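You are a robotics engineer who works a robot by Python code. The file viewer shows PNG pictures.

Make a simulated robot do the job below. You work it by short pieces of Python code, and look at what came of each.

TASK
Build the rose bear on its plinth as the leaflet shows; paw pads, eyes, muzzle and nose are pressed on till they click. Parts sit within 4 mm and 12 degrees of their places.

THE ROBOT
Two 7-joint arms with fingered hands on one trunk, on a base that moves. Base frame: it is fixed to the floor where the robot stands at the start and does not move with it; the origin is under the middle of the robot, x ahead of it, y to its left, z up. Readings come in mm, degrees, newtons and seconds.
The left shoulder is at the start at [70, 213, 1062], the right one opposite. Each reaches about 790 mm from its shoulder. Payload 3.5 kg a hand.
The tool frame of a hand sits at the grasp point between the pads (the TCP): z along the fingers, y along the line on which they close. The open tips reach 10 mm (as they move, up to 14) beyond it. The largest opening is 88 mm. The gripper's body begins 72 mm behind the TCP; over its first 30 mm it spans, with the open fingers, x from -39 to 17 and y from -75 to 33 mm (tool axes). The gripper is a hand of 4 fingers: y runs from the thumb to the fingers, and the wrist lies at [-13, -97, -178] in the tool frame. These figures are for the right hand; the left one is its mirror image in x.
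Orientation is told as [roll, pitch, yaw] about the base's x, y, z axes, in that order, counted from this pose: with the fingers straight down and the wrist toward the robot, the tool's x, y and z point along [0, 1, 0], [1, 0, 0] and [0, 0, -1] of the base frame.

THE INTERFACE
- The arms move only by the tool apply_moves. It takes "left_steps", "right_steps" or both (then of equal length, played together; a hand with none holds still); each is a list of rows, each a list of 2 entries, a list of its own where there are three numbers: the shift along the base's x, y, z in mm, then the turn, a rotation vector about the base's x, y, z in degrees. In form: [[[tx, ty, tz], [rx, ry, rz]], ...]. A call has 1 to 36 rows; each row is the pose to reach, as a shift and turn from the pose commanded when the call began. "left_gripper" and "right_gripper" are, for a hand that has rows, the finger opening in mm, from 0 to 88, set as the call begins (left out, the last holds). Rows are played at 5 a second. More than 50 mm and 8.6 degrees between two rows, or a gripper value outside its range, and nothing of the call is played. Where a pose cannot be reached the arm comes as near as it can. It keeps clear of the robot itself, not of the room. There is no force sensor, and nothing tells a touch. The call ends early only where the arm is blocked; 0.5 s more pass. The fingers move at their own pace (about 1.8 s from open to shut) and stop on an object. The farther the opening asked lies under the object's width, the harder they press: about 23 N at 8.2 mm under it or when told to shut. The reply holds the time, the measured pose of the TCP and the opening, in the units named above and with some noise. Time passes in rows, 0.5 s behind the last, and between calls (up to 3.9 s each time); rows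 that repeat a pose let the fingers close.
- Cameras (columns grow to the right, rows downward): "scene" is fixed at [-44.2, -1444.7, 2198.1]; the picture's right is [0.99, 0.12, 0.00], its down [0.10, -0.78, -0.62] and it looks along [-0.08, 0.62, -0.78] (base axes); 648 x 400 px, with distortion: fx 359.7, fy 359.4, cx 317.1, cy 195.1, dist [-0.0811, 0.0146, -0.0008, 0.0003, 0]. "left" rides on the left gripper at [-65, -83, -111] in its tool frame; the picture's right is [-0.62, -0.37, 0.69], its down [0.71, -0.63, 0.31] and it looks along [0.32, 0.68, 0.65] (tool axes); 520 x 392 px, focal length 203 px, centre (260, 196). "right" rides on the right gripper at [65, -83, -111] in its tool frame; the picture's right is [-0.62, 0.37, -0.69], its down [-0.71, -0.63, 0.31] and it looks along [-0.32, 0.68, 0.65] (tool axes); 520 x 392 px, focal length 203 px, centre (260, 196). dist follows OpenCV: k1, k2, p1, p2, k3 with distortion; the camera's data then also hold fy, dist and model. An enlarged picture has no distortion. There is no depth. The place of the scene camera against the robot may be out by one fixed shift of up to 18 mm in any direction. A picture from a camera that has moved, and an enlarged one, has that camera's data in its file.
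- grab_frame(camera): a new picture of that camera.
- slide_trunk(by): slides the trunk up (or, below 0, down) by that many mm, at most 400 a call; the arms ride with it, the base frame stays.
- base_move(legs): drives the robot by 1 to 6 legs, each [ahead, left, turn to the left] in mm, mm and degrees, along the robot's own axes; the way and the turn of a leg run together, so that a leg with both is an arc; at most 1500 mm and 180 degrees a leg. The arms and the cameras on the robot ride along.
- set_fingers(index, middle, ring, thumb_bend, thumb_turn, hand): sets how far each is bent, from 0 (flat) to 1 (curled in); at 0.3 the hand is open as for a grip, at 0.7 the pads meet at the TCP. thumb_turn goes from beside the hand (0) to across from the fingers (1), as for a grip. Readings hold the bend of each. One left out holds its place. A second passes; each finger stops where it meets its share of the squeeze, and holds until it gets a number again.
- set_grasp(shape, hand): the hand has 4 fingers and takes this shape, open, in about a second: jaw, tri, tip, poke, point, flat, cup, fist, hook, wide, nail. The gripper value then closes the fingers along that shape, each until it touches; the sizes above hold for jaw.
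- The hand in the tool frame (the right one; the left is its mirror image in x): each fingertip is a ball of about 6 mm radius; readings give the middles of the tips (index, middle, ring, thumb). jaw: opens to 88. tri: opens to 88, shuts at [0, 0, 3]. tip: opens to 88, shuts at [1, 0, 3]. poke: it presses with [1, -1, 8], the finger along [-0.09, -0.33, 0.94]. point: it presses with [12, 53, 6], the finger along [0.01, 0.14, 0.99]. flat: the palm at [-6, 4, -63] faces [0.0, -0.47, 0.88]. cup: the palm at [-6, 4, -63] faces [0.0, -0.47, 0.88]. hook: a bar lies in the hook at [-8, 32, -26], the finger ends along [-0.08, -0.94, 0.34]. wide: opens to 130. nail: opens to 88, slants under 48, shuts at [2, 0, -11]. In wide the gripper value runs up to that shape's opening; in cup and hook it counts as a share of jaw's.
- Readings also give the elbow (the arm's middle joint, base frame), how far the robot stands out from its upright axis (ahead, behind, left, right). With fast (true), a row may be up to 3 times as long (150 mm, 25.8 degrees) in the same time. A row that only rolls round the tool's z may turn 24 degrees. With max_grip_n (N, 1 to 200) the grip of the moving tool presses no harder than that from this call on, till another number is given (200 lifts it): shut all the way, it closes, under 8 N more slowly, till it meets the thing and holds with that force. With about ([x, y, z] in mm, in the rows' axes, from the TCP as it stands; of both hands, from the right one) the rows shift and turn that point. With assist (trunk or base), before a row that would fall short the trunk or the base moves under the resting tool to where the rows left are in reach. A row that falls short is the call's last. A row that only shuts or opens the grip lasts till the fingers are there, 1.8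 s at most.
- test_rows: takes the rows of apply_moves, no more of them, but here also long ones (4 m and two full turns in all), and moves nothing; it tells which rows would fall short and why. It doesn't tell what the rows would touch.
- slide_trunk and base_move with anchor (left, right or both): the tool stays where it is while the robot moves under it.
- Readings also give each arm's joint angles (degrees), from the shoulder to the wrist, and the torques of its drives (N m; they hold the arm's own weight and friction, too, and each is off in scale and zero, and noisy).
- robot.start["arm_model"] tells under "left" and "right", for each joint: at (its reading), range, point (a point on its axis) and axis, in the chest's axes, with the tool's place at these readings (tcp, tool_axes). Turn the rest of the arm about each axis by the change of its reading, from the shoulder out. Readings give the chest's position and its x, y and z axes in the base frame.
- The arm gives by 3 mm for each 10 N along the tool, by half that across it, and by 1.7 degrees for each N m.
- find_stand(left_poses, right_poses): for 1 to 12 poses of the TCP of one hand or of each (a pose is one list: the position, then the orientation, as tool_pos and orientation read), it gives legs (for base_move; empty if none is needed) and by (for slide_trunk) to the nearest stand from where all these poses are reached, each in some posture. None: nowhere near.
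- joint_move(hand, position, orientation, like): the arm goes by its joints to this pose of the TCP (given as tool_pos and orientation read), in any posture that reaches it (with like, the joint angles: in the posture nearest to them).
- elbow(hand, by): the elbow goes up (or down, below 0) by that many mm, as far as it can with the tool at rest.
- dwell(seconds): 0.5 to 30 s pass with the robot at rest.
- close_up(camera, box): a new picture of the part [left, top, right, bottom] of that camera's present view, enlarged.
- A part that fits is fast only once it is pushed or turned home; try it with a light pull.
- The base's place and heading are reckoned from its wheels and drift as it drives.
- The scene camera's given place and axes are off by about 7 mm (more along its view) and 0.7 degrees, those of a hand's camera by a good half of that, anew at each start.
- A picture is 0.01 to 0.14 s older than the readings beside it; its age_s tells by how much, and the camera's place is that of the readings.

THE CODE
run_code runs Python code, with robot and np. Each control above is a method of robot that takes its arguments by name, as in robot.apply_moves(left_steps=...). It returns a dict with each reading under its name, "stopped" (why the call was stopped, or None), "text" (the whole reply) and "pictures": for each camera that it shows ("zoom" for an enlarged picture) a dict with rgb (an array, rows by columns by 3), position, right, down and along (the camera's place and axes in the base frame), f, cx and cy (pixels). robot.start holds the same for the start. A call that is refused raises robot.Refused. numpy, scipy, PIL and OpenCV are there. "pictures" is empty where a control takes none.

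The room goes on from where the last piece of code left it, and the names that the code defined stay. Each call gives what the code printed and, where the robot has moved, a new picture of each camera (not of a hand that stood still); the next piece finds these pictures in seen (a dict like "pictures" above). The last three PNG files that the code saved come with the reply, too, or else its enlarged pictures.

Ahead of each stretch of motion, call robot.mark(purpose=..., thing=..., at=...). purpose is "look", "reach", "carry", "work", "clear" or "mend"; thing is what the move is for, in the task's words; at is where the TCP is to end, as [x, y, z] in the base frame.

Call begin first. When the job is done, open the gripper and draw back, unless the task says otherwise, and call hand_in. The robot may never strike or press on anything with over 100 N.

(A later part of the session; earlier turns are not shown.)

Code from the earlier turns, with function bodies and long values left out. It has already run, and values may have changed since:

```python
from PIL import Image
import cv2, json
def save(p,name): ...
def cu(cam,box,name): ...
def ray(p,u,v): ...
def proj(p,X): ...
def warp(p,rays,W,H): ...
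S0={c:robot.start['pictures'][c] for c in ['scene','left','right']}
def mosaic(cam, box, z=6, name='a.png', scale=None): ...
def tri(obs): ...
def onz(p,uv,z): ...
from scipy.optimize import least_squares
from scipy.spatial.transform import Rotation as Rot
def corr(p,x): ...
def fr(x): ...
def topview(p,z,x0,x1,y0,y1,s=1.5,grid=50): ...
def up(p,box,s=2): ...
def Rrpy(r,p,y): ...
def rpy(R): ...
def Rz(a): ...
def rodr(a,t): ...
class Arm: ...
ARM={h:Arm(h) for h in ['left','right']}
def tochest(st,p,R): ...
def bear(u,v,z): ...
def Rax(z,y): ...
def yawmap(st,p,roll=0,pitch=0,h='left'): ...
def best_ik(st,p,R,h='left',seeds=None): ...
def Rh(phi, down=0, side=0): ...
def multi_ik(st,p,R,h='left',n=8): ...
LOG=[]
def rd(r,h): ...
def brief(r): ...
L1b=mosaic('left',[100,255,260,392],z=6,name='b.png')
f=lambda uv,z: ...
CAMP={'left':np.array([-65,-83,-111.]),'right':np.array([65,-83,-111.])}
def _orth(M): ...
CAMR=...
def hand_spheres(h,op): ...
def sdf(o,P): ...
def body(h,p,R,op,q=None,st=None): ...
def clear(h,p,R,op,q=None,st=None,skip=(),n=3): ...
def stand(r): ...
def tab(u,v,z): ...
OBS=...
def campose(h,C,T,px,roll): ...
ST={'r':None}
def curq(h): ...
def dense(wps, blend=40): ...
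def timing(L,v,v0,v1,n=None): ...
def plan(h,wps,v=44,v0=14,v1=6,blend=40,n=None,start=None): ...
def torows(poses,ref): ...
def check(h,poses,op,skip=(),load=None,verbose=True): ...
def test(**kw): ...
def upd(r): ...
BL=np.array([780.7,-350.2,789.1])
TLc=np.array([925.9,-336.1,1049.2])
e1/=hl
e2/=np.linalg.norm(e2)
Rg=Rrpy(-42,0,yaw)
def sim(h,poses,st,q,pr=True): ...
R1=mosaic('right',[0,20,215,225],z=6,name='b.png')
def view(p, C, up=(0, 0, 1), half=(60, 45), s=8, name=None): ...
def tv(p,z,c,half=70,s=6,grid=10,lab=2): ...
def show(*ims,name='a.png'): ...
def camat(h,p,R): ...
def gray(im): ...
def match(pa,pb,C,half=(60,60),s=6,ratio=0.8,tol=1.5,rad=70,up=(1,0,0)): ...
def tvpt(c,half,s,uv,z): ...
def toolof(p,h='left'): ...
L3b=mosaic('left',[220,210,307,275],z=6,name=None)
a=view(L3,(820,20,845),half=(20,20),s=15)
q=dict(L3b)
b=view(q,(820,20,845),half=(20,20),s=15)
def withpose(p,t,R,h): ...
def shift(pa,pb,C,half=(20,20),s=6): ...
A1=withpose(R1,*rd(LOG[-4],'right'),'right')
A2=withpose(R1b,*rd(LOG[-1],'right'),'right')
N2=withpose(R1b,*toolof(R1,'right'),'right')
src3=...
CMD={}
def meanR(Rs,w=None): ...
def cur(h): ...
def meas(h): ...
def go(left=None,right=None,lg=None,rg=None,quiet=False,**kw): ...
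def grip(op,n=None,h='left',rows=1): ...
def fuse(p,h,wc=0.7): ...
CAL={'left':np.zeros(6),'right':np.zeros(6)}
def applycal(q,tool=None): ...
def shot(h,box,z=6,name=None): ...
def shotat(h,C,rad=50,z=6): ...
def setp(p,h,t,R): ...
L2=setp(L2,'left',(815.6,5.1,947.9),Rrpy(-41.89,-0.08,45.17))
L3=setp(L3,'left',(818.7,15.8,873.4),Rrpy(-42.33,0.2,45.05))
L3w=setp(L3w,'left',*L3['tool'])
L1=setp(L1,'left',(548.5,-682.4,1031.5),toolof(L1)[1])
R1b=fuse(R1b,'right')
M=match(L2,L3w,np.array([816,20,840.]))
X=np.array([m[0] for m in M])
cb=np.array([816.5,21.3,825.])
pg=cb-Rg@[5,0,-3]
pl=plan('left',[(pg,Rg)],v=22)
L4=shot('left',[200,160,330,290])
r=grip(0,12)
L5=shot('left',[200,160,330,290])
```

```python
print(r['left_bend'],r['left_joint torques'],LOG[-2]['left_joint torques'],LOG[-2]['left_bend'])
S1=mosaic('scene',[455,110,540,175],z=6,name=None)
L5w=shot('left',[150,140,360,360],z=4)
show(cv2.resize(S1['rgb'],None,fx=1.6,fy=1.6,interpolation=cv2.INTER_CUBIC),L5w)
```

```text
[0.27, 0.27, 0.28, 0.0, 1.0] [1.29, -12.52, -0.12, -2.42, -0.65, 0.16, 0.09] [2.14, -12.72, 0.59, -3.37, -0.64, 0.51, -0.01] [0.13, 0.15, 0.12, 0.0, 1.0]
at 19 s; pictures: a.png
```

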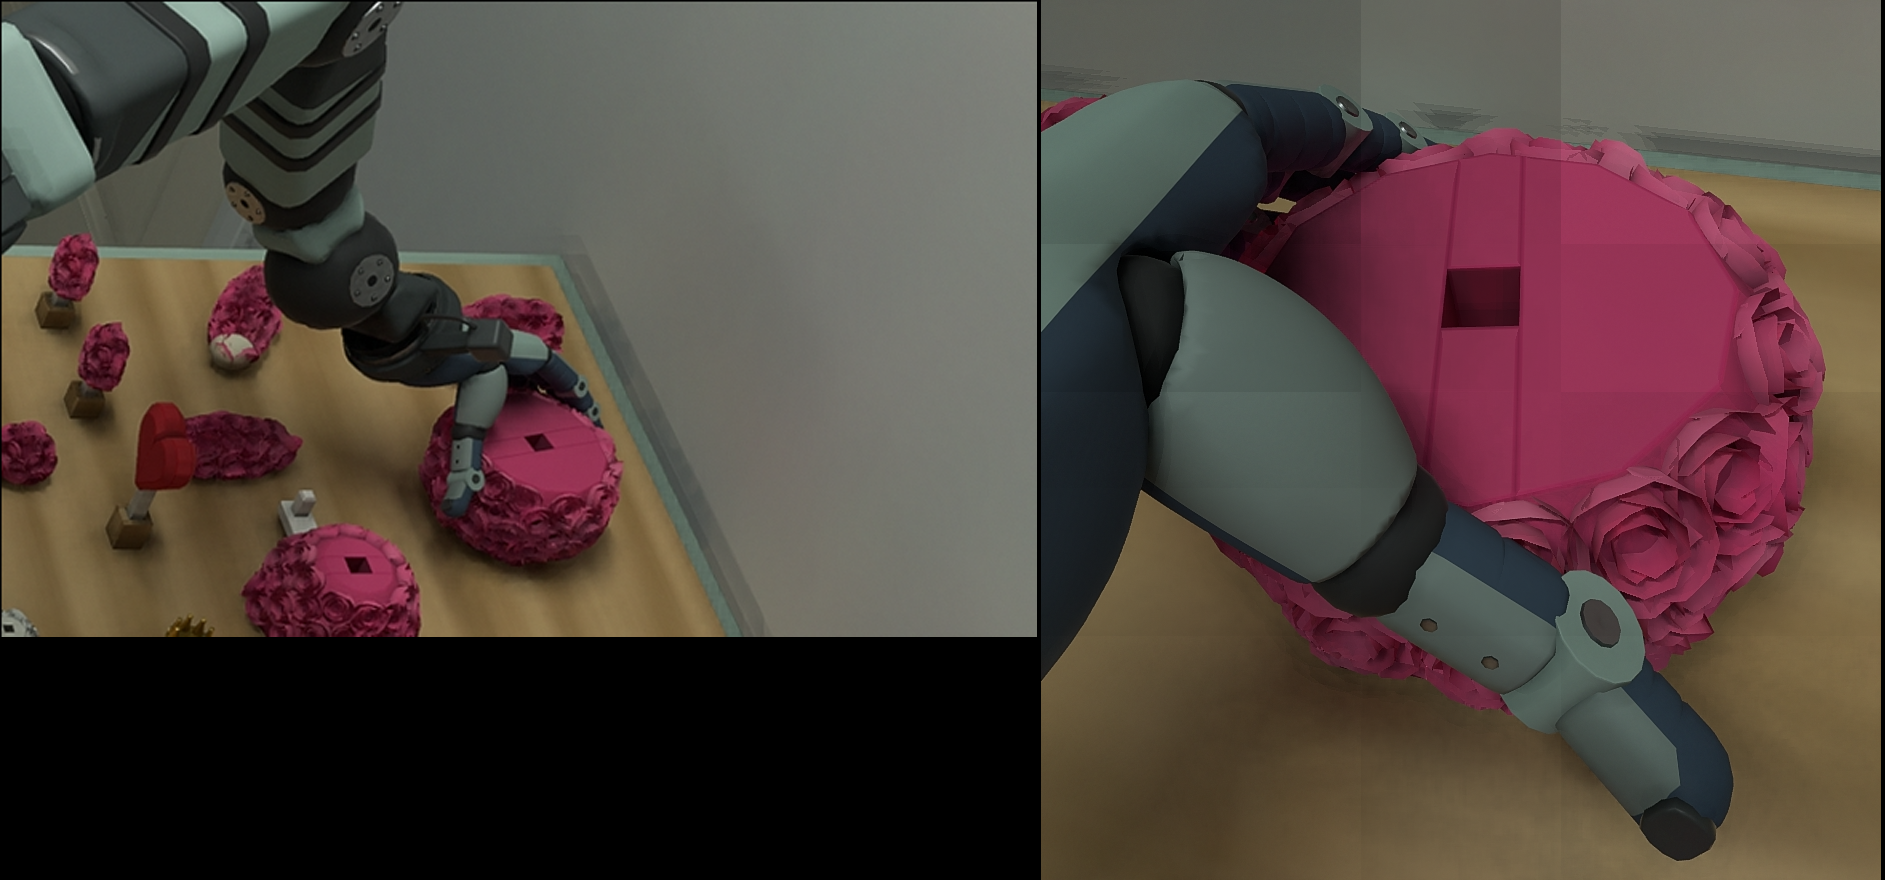

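```python
def toolplane(p,x0,ys=(-95,95),zs=(-115,55),s=4.5):
    t,R=p['tool']; Y=np.arange(ys[0],ys[1],1/s); Z=np.arange(zs[0],zs[1],1/s)
    P=np.stack(np.broadcast_arrays(np.full((len(Z),len(Y)),float(x0)),Y[None,:],Z[:,None]),-1)@R.T+t
    uv=proj(p,P).astype(np.float32); im=cv2.remap(p['rgb'],uv[...,0],uv[...,1],cv2.INTER_CUBIC); im=(255*(im/255.)**0.6).astype(np.uint8)
    for y in range(-90,91,10):
        c=int((y-ys[0])*s); im[:,c]=im[:,c]*0.75+np.array([0,60,60])
        if y%20==0: cv2.putText(im,str(y),(c+2,12),0,0.45,(255,255,0),1)
    for z in range(-110,51,10):
        c=int((z-zs[0])*s); im[c]=im[c]*0.75+np.array([0,60,60])
        if z%20==0: cv2.putText(im,str(z),(2,c-2),0,0.45,(255,255,0),1)
    return im
Lf=shot('left',[0,130,350,392],z=3)
P0=setp(S0['left'],'left',*toolof(S0['left']))
show(toolplane(Lf,0),toolplane(P0,0))
```

```text
at 19 s; pictures: a.png
```

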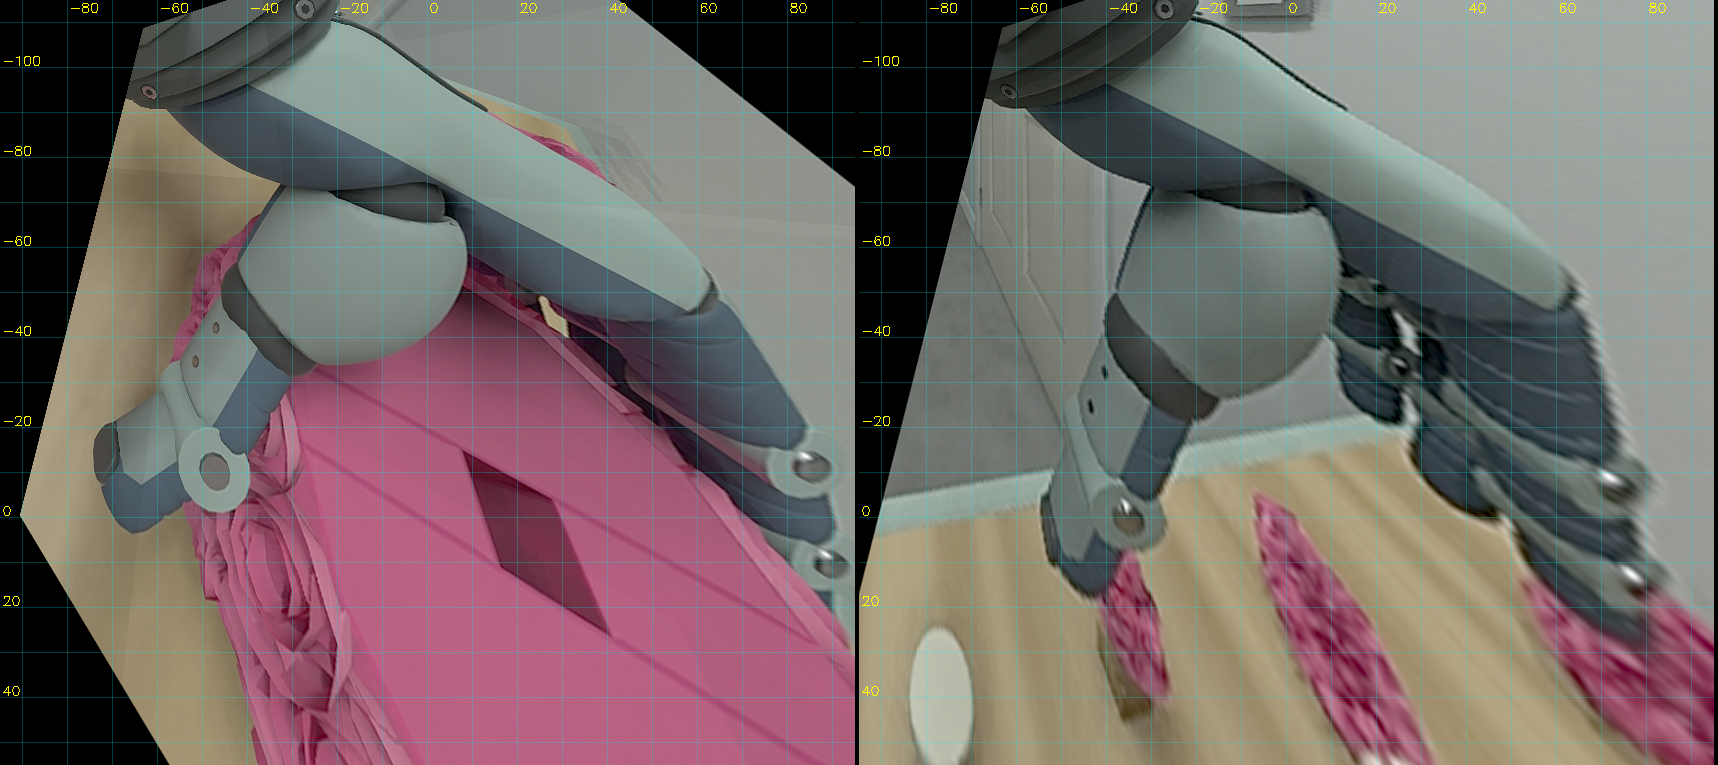

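```python
robot.mark(purpose='carry',thing='belly of the bear',at=(pg+[0,0,25]).round().tolist())
r=go(left=plan('left',[(pg+[0,0,25],Rg)],v=10,v0=4))
print(r['left_fingertips'])
L6=shot('left',[200,160,330,290])
def intool(p):
    q=dict(p); return applycal(q,(pg,Rg))
show(tv(intool(L5),850,cb,55,6),tv(intool(L6),850,cb,55,6))
```

```text
t 19.8 left [819.6  17.8 851.1] [-41.8, -0.1, 45.0] err [-0.95  0.55 -0.02] [0.21 0.07 0.  ] open 95.4 q [144, 77, -64, 77, -39, 24, 25] chest 1198.2
[[-5.4, 48.8, 1.1], [10.0, 48.9, 3.0], [22.8, 48.4, 1.0], [-0.3, -59.4, -3.9]]
at 20 s; pictures: scene, left, a.png
```

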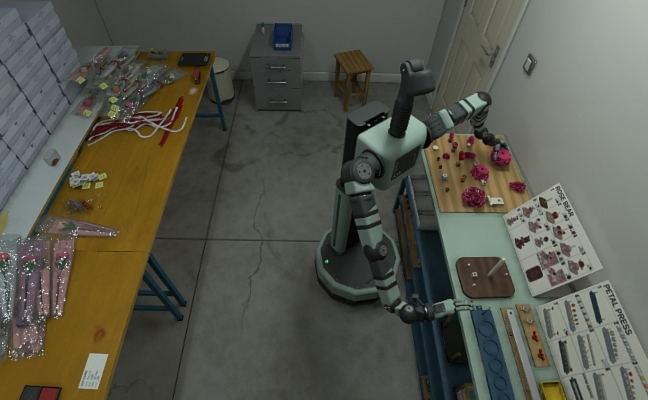

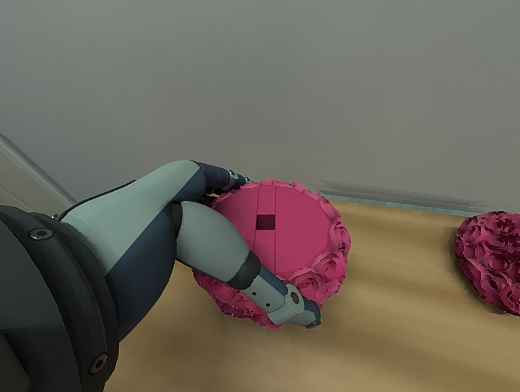

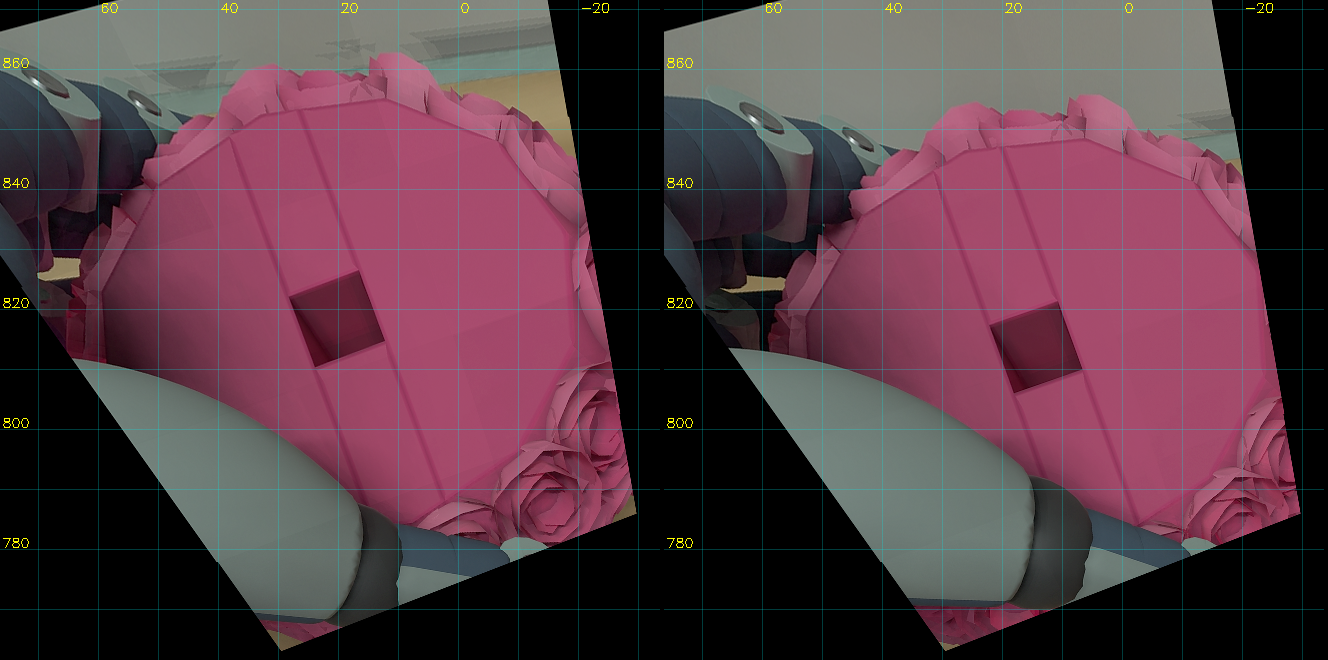

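```python
R1=setp(R1,'right',(469.1,-889.8,892.2),toolof(R1,'right')[1])
F={'hFR':[(677,367),(327,644)],'hFL':[(681,432),(231,550)],'hBR':[(613,369),(364,661)],'hFRb':[(709,379),(182,711)],'hFLb':[(714,442),(86,620)],'postFR':[(466,393),(380,776)],'postFL':[(466,432),(334,731)],'pegRFL':[(735,254),(326,879)],'tailFL':[(269,426),(487,794)],'tailFR':[(268,400),(512,820)],'posttop':[(103,328),(983,418)],'pegRtop':[(690,226),(492,828)]}
for k,(a,b) in F.items(): print(k,tri([(L1,a),(R1,b)]))
stN=stand(ST['r'])
for az,dist,px,roll in [(22,335,(120,105),-50),(20,335,(150,120),-50),(18,340,(155,130),-45),(16,345,(150,135),-45),(18,345,(150,135),-30)]:
    p,R=campose('right',bear(-30-dist*np.cos(np.radians(az)),-dist*np.sin(np.radians(az)),60),bear(-30,0,85),px,roll)
    q,e,m=ARM['right'].ik(*tochest(stN,p,R),curq('right'),it=50)
    print(az,px,p.round(),q.round(),round(e,1),clear('right',p,R,88,q,stN,n=1),proj(camat('right',p,R),[bear(-125,70,0),bear(-125,70,100),bear(-125,-70,0),bear(0,0,260),bear(80,-30,0)]).round().tolist())
```

```text
hFR (array([ 567.49, -706.9 ,  826.31]), array([0.2, 0.2]))
hFL (array([ 565.14, -690.68,  826.01]), array([0.9, 0.9]))
hBR (array([ 582.91, -703.96,  826.43]), array([1.1, 1.1]))
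hFRb (array([ 567.14, -706.7 ,  805.24]), array([0.6, 0.6]))
hFLb (array([ 564.96, -690.8 ,  804.98]), array([0.8, 0.8]))
postFR (array([ 636.07, -694.72,  805.23]), array([0.9, 0.9]))
postFL (array([ 634.91, -683.52,  804.89]), array([0.8, 0.8]))
pegRFL (array([ 562.64, -740.18,  804.83]), array([0.6, 0.6]))
tailFL (array([ 707.08, -675.48,  805.97]), array([0.7, 0.7]))
tailFR (array([ 708.83, -683.58,  806.03]), array([1., 1.]))
posttop (array([ 639.29, -687.46,  955.16]), array([0.6, 0.6]))
pegRtop (array([ 566.92, -743.31,  825.81]), array([0.1, 0.1]))
22 (120, 105) [ 470. -892.  888.] [ 50.  27.  92.  32. -45. -51. -93.] 0.1 [(56.9, 'press', 18)] [[-123.0, 11.0], [43.0, -33.0], [61.0, 187.0], [221.0, 61.0], [101.0, 172.0]]
20 (150, 120) [ 468. -873.  879.] [ 53.  28.  82.  36. -49. -47. -89.] 0.0 [(58.8, 'press', 18)] [[-35.0, 58.0], [88.0, 6.0], [103.0, 199.0], [241.0, 72.0], [133.0, 181.0]]
18 (155, 130) [ 459. -864.  871.] [ 52.  30.  79.  38. -51. -46. -83.] 0.0 [(67.3, 'press', 18)] [[-15.0, 93.0], [90.0, 29.0], [123.0, 212.0], [237.0, 73.0], [143.0, 188.0]]
16 (150, 135) [ 449. -860.  875.] [ 53.  33.  74.  44. -56. -39. -82.] 0.0 [(76.4, 'press', 18)] [[-19.0, 101.0], [87.0, 39.0], [121.0, 218.0], [231.0, 78.0], [136.0, 192.0]]
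18 (150, 135) [ 455. -863.  852.] [ 48.  27.  91.  32. -39. -55. -79.] 0.1 [(43.8, 'press', 12)] [[-11.0, 140.0], [60.0, 51.0], [143.0, 219.0], [214.0, 54.0], [155.0, 194.0]]
at 20 s; pictures: none, as the robot has not moved
```

```python
PB=np.array([641.0,-688.4,805.]); YB=7.0
OBS.update({'plinth':('box',bear(-15,0,-7.5),(116,92,7.5),YB),'post':('box',bear(0,0,75),(6,6,75),YB),'pegL':('box',bear(-80,45,10),(4,4,10.5),YB),'pegR':('box',bear(-80,-45,10),(4,4,10.5),YB),'pegT':('box',bear(72,0,8),(4,4,8.5),YB),'hsock':('box',bear(-67.5,0,10),(8.2,8.2,10.6),YB)})
HM=np.array([(262,185),(325,155),(470,205),(520,195),(520,392),(405,392),(350,255),(285,280),(210,305),(207,285),(265,250),(275,215)],np.float32)
def vismargin(c,pts):
    uv=proj(c,pts); return np.array([min(u,v,520-u,392-v,-cv2.pointPolygonTest(HM,(float(u),float(v)),True)) for u,v in uv])
def find_obs(pts,st,x0,q0,h='right',w_az=None):
    from scipy.optimize import minimize
    def cost(x,pr=False):
        p=x[:3]; R=Rrpy(*x[3:]); c=camat(h,p,R); vm=vismargin(c,pts).min()
        q,e,m=ARM[h].ik(*tochest(st,p,R),q0,it=18,null=0.3)
        cl=clear(h,p,R,88,q,st,n=1)[0][0]; P,rr=body(h,p,R,88); db=(np.linalg.norm(P[:,:2]-bear(-60,-20,0)[:2],axis=1)-rr).min()
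        d=c['position']-PB; az=np.degrees(np.arctan2(-d[1],-d[0]))-YB
        J=max(0,18-vm)**2+e*20+max(0,22-m)**2+max(0,35-cl)**2+max(0,155-db)**2*0.2+(c['position'][2]-w_az[1])**2*0.2+(az-w_az[0])**2*0.3+np.linalg.norm(d)*0.1+np.sum((x-x0)**2*[1,1,1,9,9,9])*0.0005
        if pr: print(x.round(1),'vis',vm.round(),'m',round(m),'e',round(e,1),'cl',cl,'db',round(db),'az',round(az),'cam',c['position'].round(),q.round())
        return J
    s=minimize(cost,x0,method='Nelder-Mead',options=dict(maxfev=700,initial_simplex=np.vstack([x0,x0+np.diag([30,30,30,10,10,10])]))); cost(s.x,True); return s.x[:3],Rrpy(*s.x[3:])
pts=np.array([bear(-118,62,8),bear(-85,45,120),bear(-118,-65,0),bear(-85,-45,130),bear(0,0,225),bear(72,0,0),bear(72,0,130)])
oP,oR=find_obs(pts,stN,np.r_[cur('right')[0],rpy(cur('right')[1])],curq('right'),w_az=(24,862))
```

```text
[ 480.4 -883.   862.8  -10.1  -50.5   22.8] vis 19.0 m 25 e 0.2 cl 52.1 db 161 az 21 cam [ 330. -856.  861.] [ 55.  24.  82.  27. -40. -53. -93.]
at 20 s; pictures: none, as the robot has not moved
```

```python
def rel(tool,part): # part pose in tool frame
    return tool[1].T@(np.array(part[0],float)-tool[0]),tool[1].T@part[1]
def toolfor(inh,part):
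    R=part[1]@inh[1].T; return np.array(part[0],float)-R@inh[0],R
def partat(inh,tool): return tool[0]+tool[1]@inh[0],tool[1]@inh[1]
INH=rel((pg,Rg),((812.3,14.5,852),Rz(20.5)))
hov=toolfor(INH,(bear(0,0,150+30+58),Rz(YB))); print(hov[0],rpy(hov[1]))
robot.mark(purpose='carry',thing='belly of the bear',at=hov[0].round().tolist())
load=[(*(INH[0]+INH[1]@[0,0,-29]),53)]
pl=plan('left',[(pg+[-10,-10,150],Rg),(np.array([740,-380,1020.]),Rrpy(-42,0,38)),hov],blend=90)
pr=plan('right',[(oP,oR)],n=len(pl))
check('left',pl,96,skip=['belly'],load=load)
if test(left=pl,right=pr): r=go(left=pl,right=pr)
print(r['left_fingertips'])
```

```text
[ 649.66 -687.65 1017.12] [-42.    0.   31.5]
left 23 rows; margin 10 err 0.3 q [122, -8, 37, 88, 66, 10, 91] | clear [('L:post', 6.0, 22, 0), ('L:board', 14.4, 0, 0), ('L:table', 20.4, 0, 0), ('L:arm2', 46.1, 0, 0), ('legL', 48.0, 0, 14), ('board', 49.0, 0, 12)]
test: every row is in reach
t 25.6 left [ 649.4 -686.7 1016.7] [-41.9, 0.0, 31.4] err [-0.26  0.95 -0.42] [ 0.09  0.05 -0.1 ] open 94.1 q [126, -12, 30, 91, 60, 6, 96] chest 1196.9
t 25.6 right [ 480.2 -882.1  859.6] [-9.9, -50.9, 22.6] err [-0.2   0.9  -3.19] [ 0.31 -0.33 -0.  ] open 87.7 q [54, 19, 79, 17, -50, -54, -82] chest 1196.9
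[[-6.3, 49.3, 1.7], [8.9, 48.0, 4.0], [22.8, 47.3, 1.9], [-0.3, -61.6, -4.5]]
at 26 s; pictures: scene, right, left
```

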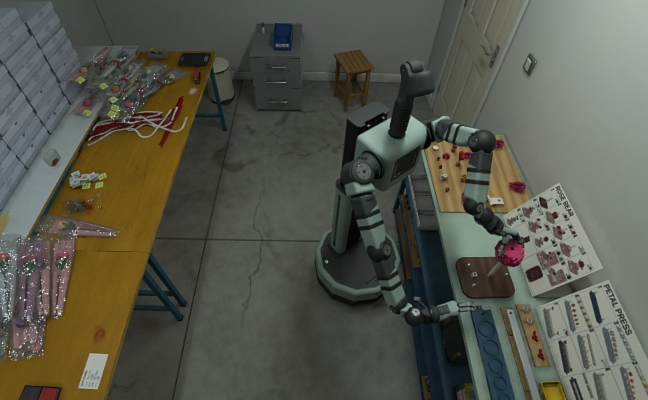

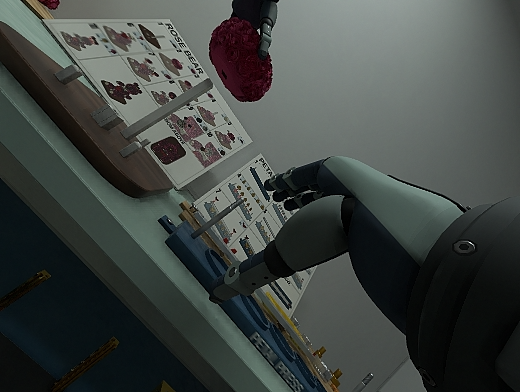

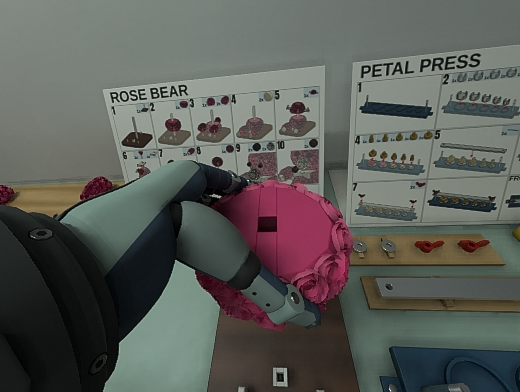

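```python
R2=shot('right',[20,0,290,200]); L7=shot('left',[95,40,520,392],z=4); L7z=shot('left',[200,160,330,290])
def gam(im,g=0.55): return (255*(im/255.)**g).astype(np.uint8)
v2=view(R2,bear(0,0,185),half=(70,65),s=9); v3=view(L7z,bear(0,0,238),half=(45,45),s=9)
show(gam(v2['rgb']),v3)
```

```text
at 26 s; pictures: none, as the robot has not moved
```

```python
import os
print(os.getcwd(),len(os.listdir('.')),os.path.getsize('a.png'),R2['rgb'].shape,L7['rgb'].shape,v2['rgb'].shape)
show(gam(v2['rgb']),v3,name='b.png')
```

```text
/workdir/runs/start0 11 2043301 (1197, 1614, 3) (1408, 1700, 3) (1170, 1260, 3)
at 26 s; pictures: none, as the robot has not moved
```

```python
def show(*ims,name='a.png'):
    ims=[i['rgb'] if isinstance(i,dict) else i for i in ims]; H=max(i.shape[0] for i in ims)
    im=np.hstack([np.pad(i,((0,H-i.shape[0]),(0,4),(0,0))) for i in ims])
    if max(im.shape[:2])>1950: print('too large',im.shape,'scaled by',1950/max(im.shape[:2])); im=cv2.resize(im,None,fx=1950/max(im.shape[:2]),fy=1950/max(im.shape[:2]),interpolation=cv2.INTER_AREA)
    Image.fromarray(im).save(name)
v2=view(R2,bear(0,0,190),half=(65,60),s=8); v3=view(L7z,bear(0,0,238),half=(45,45),s=8)
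show(gam(v2['rgb']),v3)
```

```text
at 26 s; pictures: a.png
```

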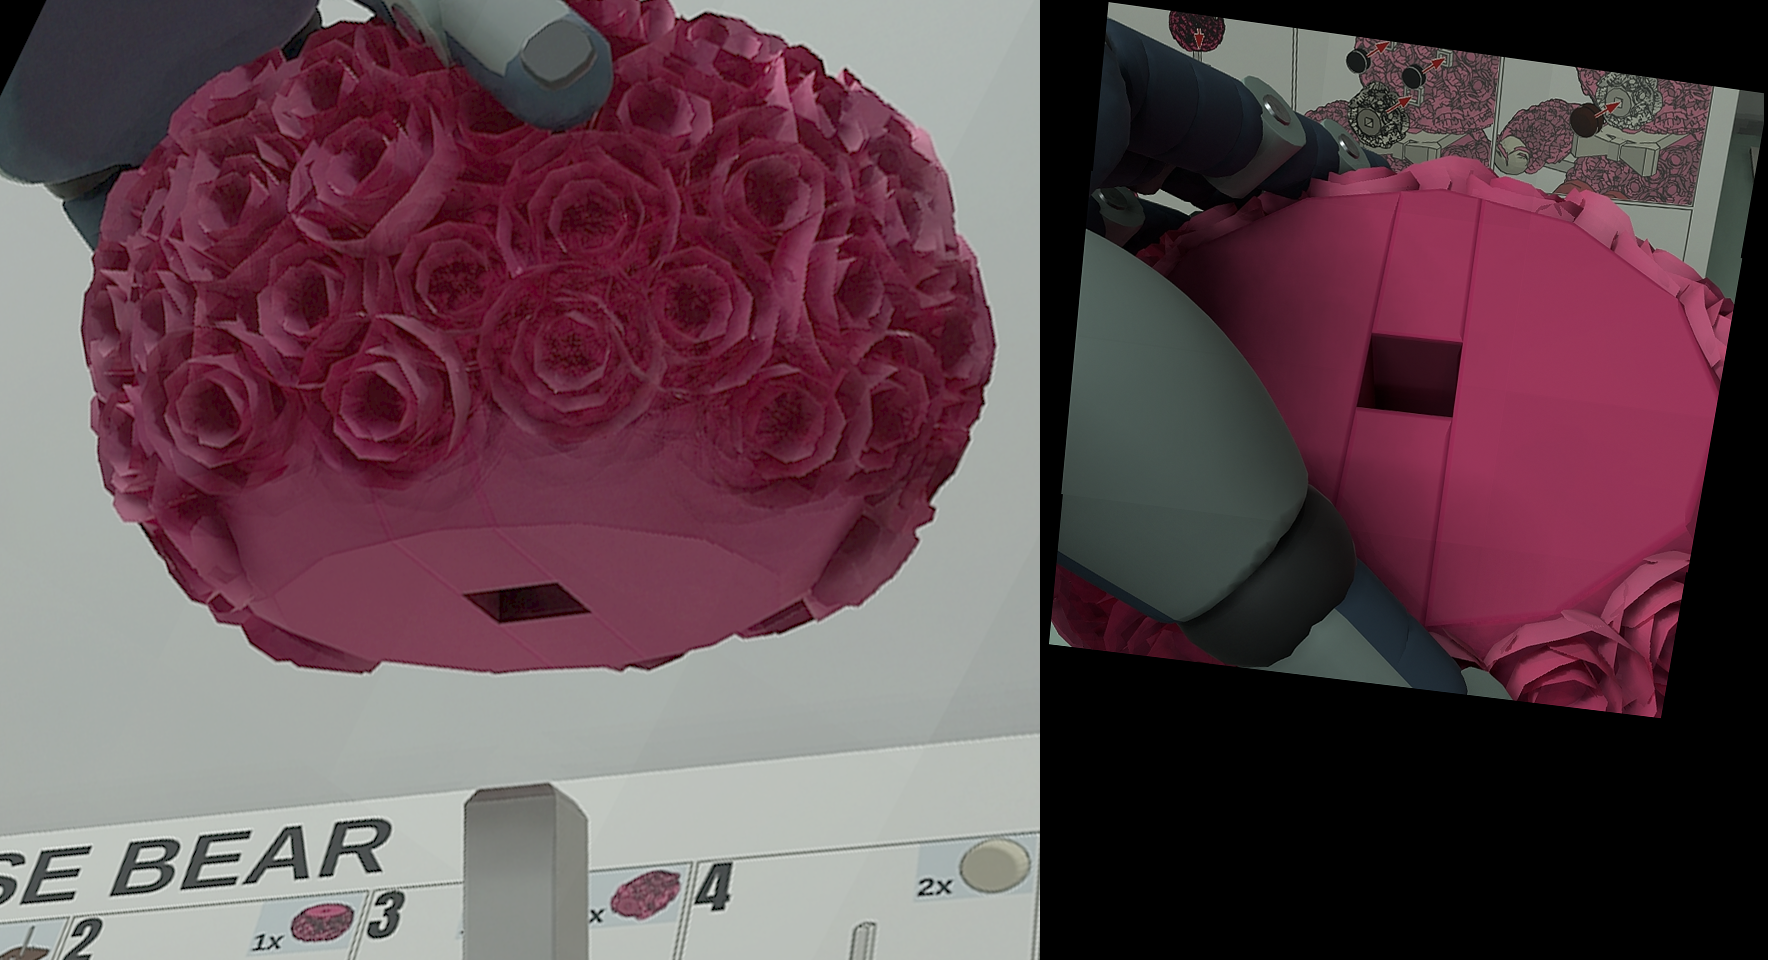

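```python
src4='''
def planeimg(p,o,ex,ey,size,s):
    W,H=int(size[0]*s),int(size[1]*s)
    K=np.array([[p['f'],0,p['cx']],[0,p['f'],p['cy']],[0,0,1]]); M=np.array([p['right'],p['down'],p['along']])
    Hm=K@M@np.c_[ex/s,ey/s,o-p['position']]
    im=cv2.warpPerspective(p['rgb'],Hm,(W,H),flags=cv2.INTER_LINEAR|cv2.WARP_INVERSE_MAP)
    xx,yy=np.meshgrid(np.arange(W),np.arange(H)); im[(Hm[2,0]*xx+Hm[2,1]*yy+Hm[2,2])<=0]=0
    return im,Hm
def pmatch(pa,pb,PL,s=2.5,win=20,search=22,thr=0.8):
    o,ex,ey,size=PL
    A,Ha=planeimg(pa,o,ex,ey,size,s); B,Hb=planeimg(pb,o,ex,ey,size,s)
    ga=cv2.GaussianBlur(cv2.cvtColor(A,cv2.COLOR_RGB2GRAY),(0,0),1.2); gb=cv2.GaussianBlur(cv2.cvtColor(B,cv2.COLOR_RGB2GRAY),(0,0),1.2)
    k=np.ones((2*win+1,)*2,np.uint8); m=cv2.erode(((A.max(2)>0)&(B.max(2)>0)).astype(np.uint8),k)
    b=win+search+1; m[:b]=0;m[-b:]=0;m[:,:b]=0;m[:,-b:]=0
    if not m.any(): return np.zeros((0,2)),np.zeros((0,2))
    c=cv2.goodFeaturesToTrack(ga,500,0.03,22,mask=m,blockSize=9); ua=[];ub=[]
    for x,y in ([] if c is None else c[:,0].astype(int)):
        r_=cv2.matchTemplate(gb[y-win-search:y+win+search+1,x-win-search:x+win+search+1],ga[y-win:y+win+1,x-win:x+win+1],cv2.TM_CCOEFF_NORMED)
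        _,mx,_,(i,j)=cv2.minMaxLoc(r_)
        if mx<thr or min(i,j)==0 or max(i,j)==2*search: continue
        dxx=r_[j,i-1]+r_[j,i+1]-2*mx; dyy=r_[j-1,i]+r_[j+1,i]-2*mx; dxy=(r_[j+1,i+1]+r_[j-1,i-1]-r_[j+1,i-1]-r_[j-1,i+1])/4
        Hh=np.array([[dxx,dxy],[dxy,dyy]])
        if np.linalg.eigvalsh(Hh).max()>-0.008: continue
        d=-np.linalg.solve(Hh,[(r_[j,i+1]-r_[j,i-1])/2,(r_[j+1,i]-r_[j-1,i])/2])
        ua.append((x,y)); ub.append((x+i-search+d[0],y+j-search+d[1]))
    if len(ua)<8: return np.zeros((0,2)),np.zeros((0,2))
    ua=np.array(ua,float);ub=np.array(ub,float)
    _,inl=cv2.findHomography(ua,ub,cv2.RANSAC,1.5); inl=inl.ravel()>0
    f=lambda H,u: cv2.perspectiveTransform(u[None],H)[0]
    return f(Ha,ua[inl]),f(Hb,ub[inl])
def rays(p,uv):
    uv=np.asarray(uv,float); d=p['along']+np.outer((uv[:,0]-p['cx'])/p['f'],p['right'])+np.outer((uv[:,1]-p['cy'])/p['f'],p['down']); return d/np.linalg.norm(d,axis=1)[:,None]
def onplane(p,uv,o,n):
    d=rays(p,uv); return p['position']+d*(((o-p['position'])@n)/(d@n))[:,None]
def dtool(tool,x): return tool[0]+x[:3],Rot.from_rotvec(np.radians(x[3:6])).as_matrix()@tool[1]
def back(v,p,uv): return proj(p,v['position']+rays(v,np.atleast_2d(uv))*100)
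'''
exec(src4)
L1b=setp(L1b,'left',*L1['tool'])
e2=Rz(YB)@[0,-1,0]; e1=TLc-BL; e1-=e2*(e1@e2); e1/=np.linalg.norm(e1)
PL1=(BL+[-3,0,0]+e1*310-e2*15,e2,-e1,(450,325))
PL2=(BL+[-3,0,0]+e1*310+e2*450,e2,-e1,(450,325))
ims=[planeimg(p,*PL1[:3],(900,325),1.0)[0] for p in [R2,L7,R1,L1b]]
show(np.vstack(ims[:2]),np.vstack(ims[2:]))
for a,b in [(R2,L7),(R2,R1),(R2,L1b),(R1,L7)]:
    print([len(pmatch(a,b,P_,search=30)[0]) for P_ in (PL1,PL2)])
```

```text
[189, 35]
[269, 22]
[75, 0]
[182, 38]
at 26 s; pictures: a.png
```

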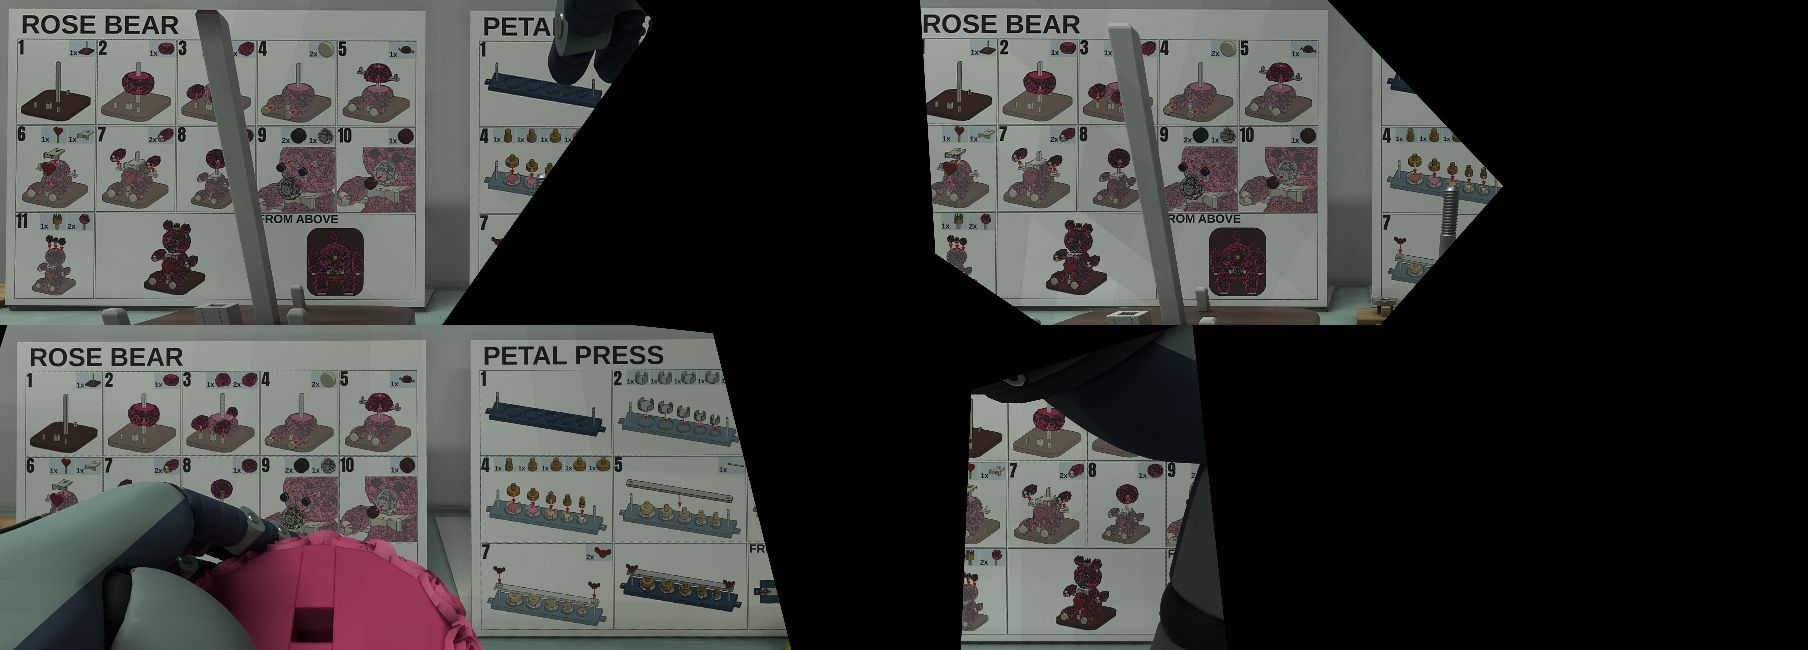

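```python
L7p=shot('left',[225,345,335,392])
va=view(L7p,bear(-72,0,15),half=(62,22),s=14); vb=view(R2,bear(-60,0,10),half=(62,25),s=14); vc=view(L1,bear(-72,0,15),half=(62,22),s=14)
show(np.vstack([gam(va['rgb'],.8),gam(vb['rgb'],.7),gam(vc['rgb'],.8)]))
```

```text
at 26 s; pictures: a.png
```

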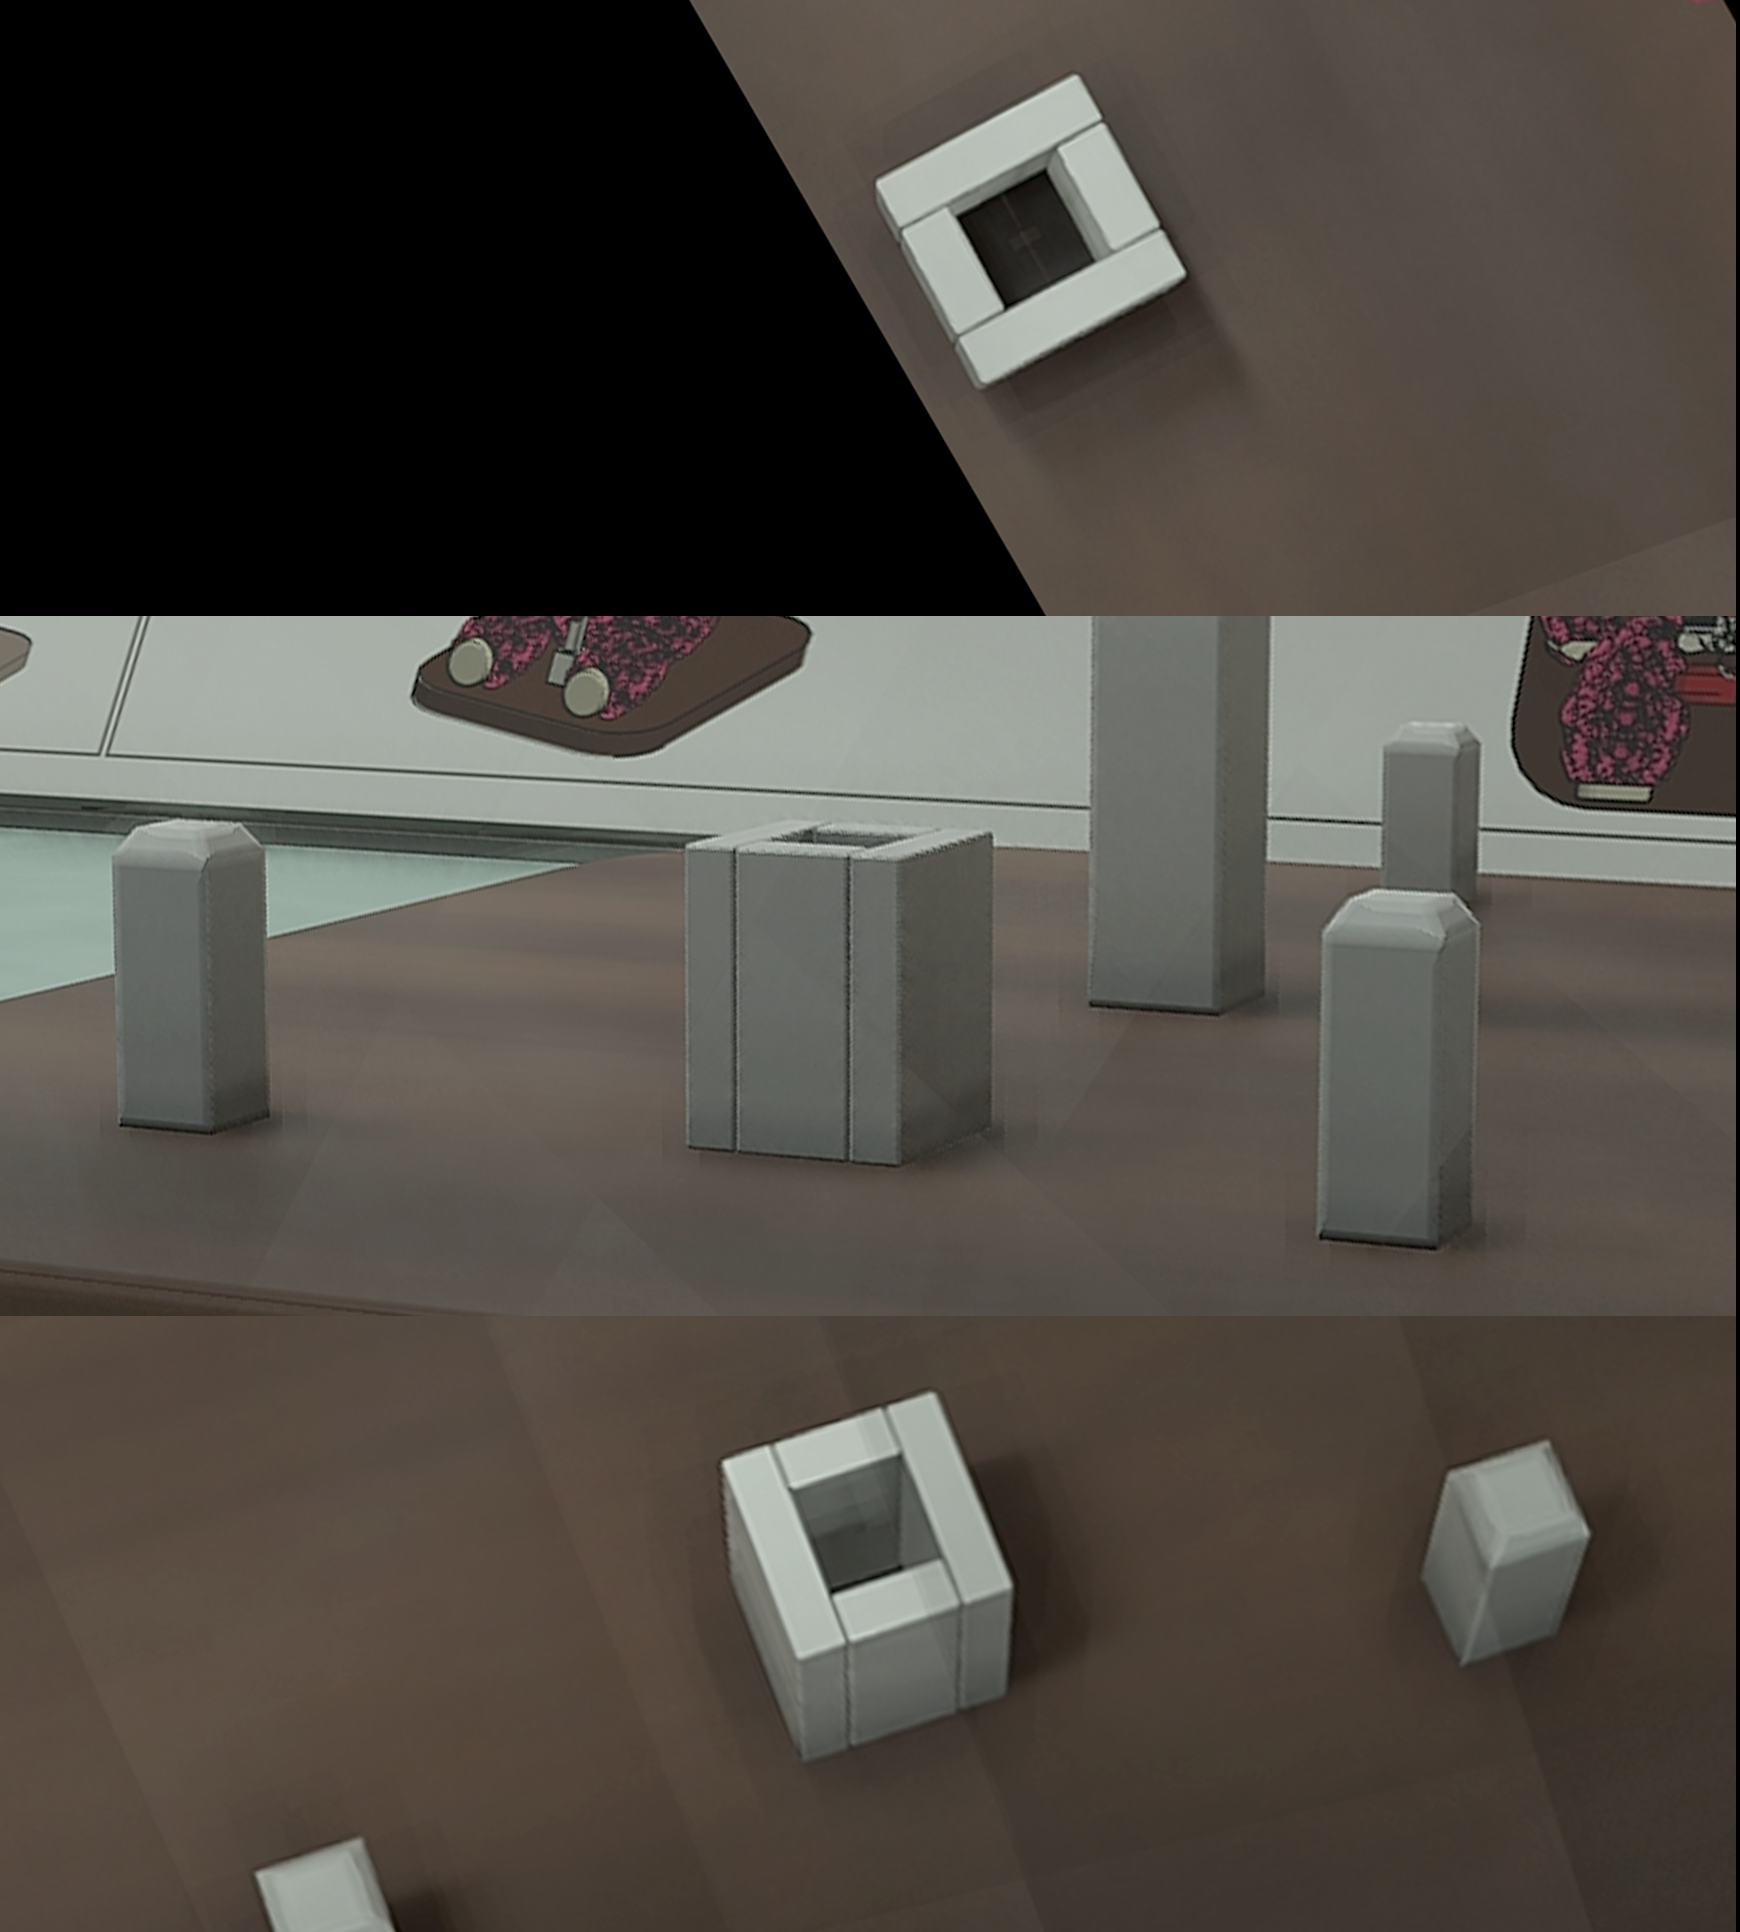

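```python
PICS={'L1':L1,'L1b':L1b,'L7':L7,'L7p':L7p,'L7z':L7z,'R1':R1,'R2':R2,'L2':L2,'L3w':L3w}
POSE={'L1':'L1','L1b':'L1','L7':'L7','L7p':'L7','L7z':'L7','R1':'R1','R2':'R2','L2':'L2','L3w':'L3'}
MT=[]
for a,b in [('R2','L7'),('R2','R1'),('R2','L1b'),('R1','L7'),('L7','L1b')]:
    for i,P_ in enumerate((PL1,PL2)):
        ua,ub=pmatch(PICS[a],PICS[b],P_,search=30)
        if len(ua)>=10: k=np.linspace(0,len(ua)-1,min(len(ua),70)).astype(int); MT.append((a,b,i,ua[k],ub[k]))
# model points: (thing, su, sv, top)
def mpt(m,name,su,sv,top):
    u,v,hs,H={'h':(m[0],0,m[1],m[2]),'L':(m[3],m[4],m[5],m[6]),'R':(m[3],-m[4],m[5],m[6]),'T':(m[7],0,m[5],m[8]),'P':(0,0,m[9],m[10])}[name]
    return np.array([u+su*hs,v+sv*hs,H*top])
m0=np.array([-67.5,8.2,21,-80,45,3.8,21,72,17,5.7,150])
OB=[]
def addob(pn,v,lst,off=(0,0),w=1):
    for key,uv in lst: OB.append((pn,key,back(v,PICS[pn],np.array(uv,float)-off)[0] if v is not None else np.array(uv,float),w))
addob('L7p',va,[(('h',1,1,1),(1077,72)),(('h',1,-1,1),(1188,272)),(('h',-1,-1,1),(982,385)),(('h',-1,1,1),(874,182))])
addob('R2',vb,[(('h',-1,1,1),(686,846)),(('h',-1,-1,1),(901,861)),(('h',1,-1,1),(993,830)),(('h',-1,1,0),(689,1148)),(('h',-1,-1,0),(901,1165)),(('h',1,-1,0),(991,1127)),(('P',-1,1,0),(1089,1005)),(('P',-1,-1,0),(1219,1015)),(('P',1,-1,0),(1265,995)),
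 (('L',-1,1,0),(120,1126)),(('L',-1,-1,0),(215,1133)),(('L',1,-1,0),(269,1116)),(('L',0,0,1),(188,826)),(('R',-1,1,0),(1318,1238)),(('R',-1,-1,0),(1437,1249)),(('R',1,-1,0),(1471,1227)),(('R',0,0,1),(1402,897)),(('T',0,0,1),(1430,726))],off=(0,616))
addob('L1',vc,[(('h',1,1,1),(722,1461)),(('h',1,-1,1),(935,1390)),(('h',-1,-1,1),(1013,1584)),(('h',-1,1,1),(800,1660)),(('h',-1,1,0),(804,1762)),(('h',-1,-1,0),(1007,1695)),(('R',0,0,1),(1520,1489)),(('R',-1,1,0),(1463,1665)),(('R',-1,-1,0),(1556,1635)),(('R',1,1,0),(1422,1578))],off=(0,1316))
addob('L1',None,[(('P',0,0,1),(102,328)),(('P',-1,-1,0),(466,393)),(('P',-1,1,0),(466,432)),(('L',0,0,1),(716,594)),(('L',-1,-1,0),(766,581)),(('L',-1,1,0),(767,615)),(('T',0,0,1),(230,408)),(('T',-1,-1,0),(268,400)),(('T',-1,1,0),(269,426))],w=0.5)
addob('R1',None,[(('h',-1,1,1),(231,550)),(('h',-1,-1,1),(327,644)),(('h',1,-1,1),(364,661)),(('h',-1,1,0),(86,620)),(('h',-1,-1,0),(182,711)),(('P',-1,1,0),(334,731)),(('P',-1,-1,0),(380,776)),(('R',-1,1,0),(326,879)),(('R',-1,-1,0),(367,920)),(('T',-1,1,0),(487,794)),(('T',-1,-1,0),(512,820))],w=0.5)
addob('R2',v2,[(('P',0,0,1),(526,791))],w=0.7)
def runBA(verbose=True):
    pk=sorted(set(POSE[p] for p in [o[0] for o in OB]+[m[0] for m in MT]+[m[1] for m in MT])); n=len(pk)
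    def unpack(x):
        CAL['left']=x[0:6];CAL['right']=x[6:12]
        cams={k:applycal(p,dtool(p['tool'],x[33+6*pk.index(POSE[k]):][:6])) for k,p in PICS.items() if POSE[k] in pk}
        pls=[]
        for i,P_ in enumerate((PL1,PL2)):
            a=x[27+3*i:30+3*i]; nn=np.cross(P_[1],P_[2]); o=P_[0]+P_[1]*200+P_[2]*160+nn*a[0]; nn=nn+np.radians(a[1])*P_[1]+np.radians(a[2])*P_[2]; pls.append((o,nn/np.linalg.norm(nn)))
        return cams,x[12:15]+PB,x[15]+YB,x[16:27]+m0,pls
    def res(x,parts=False):
        cams,o,yw,m,pls=unpack(x); r1=[];r2=[]
        for a,b,i,ua,ub in MT:
            X=onplane(cams[a],ua,*pls[i]); r1.append((proj(cams[b],X)-ub).ravel()*(1218/cams[b]['f'])/0.8)
        for pn,key,uv,w in OB: r2.append((proj(cams[pn],o+Rz(yw)@mpt(m,*key))-uv)*w/0.6)
        pr=np.r_[x[:12]/np.tile([3,3,3,.35,.35,.35],2),x[33:]/np.tile([.8,.8,.8,.15,.15,.15],n),x[27:33]/10]
        return (r1,r2,pr) if parts else np.concatenate(r1+r2+[pr])
    s=least_squares(res,np.zeros(33+6*n),loss='soft_l1',f_scale=2,x_scale='jac'); r1,r2,pr=res(s.x,True)
    cams,o,yw,m,pls=unpack(s.x)
    if verbose:
        print('CAL',CAL); print('origin',o,yw,'model',m); print('planes',s.x[27:33]); 
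        for i,k in enumerate(pk): print(k,s.x[33+6*i:39+6*i])
        print([(t[0],t[1],t[2],round(float(np.std(q)*.8),2)) for t,q in zip(MT,r1)]); print('pts rms px',np.sqrt(np.mean(np.square(r2)))*.6,[(o_[0],o_[1],(q*.6).round(1)) for o_,q in zip(OB,r2) if np.abs(q).max()>2.5])
    return cams,o,yw,m,pls
cams,o_,yw_,mm_,pls=runBA()
```

```text
CAL {'left': array([ 0.83, -2.48, -1.51,  0.05,  0.32, -0.14]), 'right': array([ 1.97, -2.67,  1.  ,  0.25, -0.23, -0.01])}
origin [ 646.03 -685.11  798.89] 7.842052239048652 model [-69.01   8.21  21.44 -82.92  45.41   3.89  21.62  74.12  17.12   5.84 153.01]
planes [-0.55  0.06  0.8  -1.99  0.08  0.8 ]
L1 [ 0.26  0.07 -0.04  0.03  0.09  0.  ]
L7 [-0.24 -0.19  0.23  0.1  -0.    0.06]
R1 [ 0.08 -0.15 -0.6  -0.02 -0.04 -0.09]
R2 [-0.09  0.27  0.38 -0.01  0.06  0.04]
[('R2', 'L7', 0, 0.18), ('R2', 'L7', 1, 0.12), ('R2', 'R1', 0, 0.13), ('R2', 'R1', 1, 0.04), ('R2', 'L1b', 0, 0.15), ('R1', 'L7', 0, 0.17), ('R1', 'L7', 1, 0.12), ('L7', 'L1b', 0, 0.1)]
pts rms px 0.799529690423962 [('R2', ('L', -1, -1, 0), array([-2.1, -1.3])), ('R1', ('h', -1, -1, 1), array([-3.9, -1.5])), ('R1', ('h', 1, -1, 1), array([1.9, 2.7]))]
at 26 s; pictures: none, as the robot has not moved
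```

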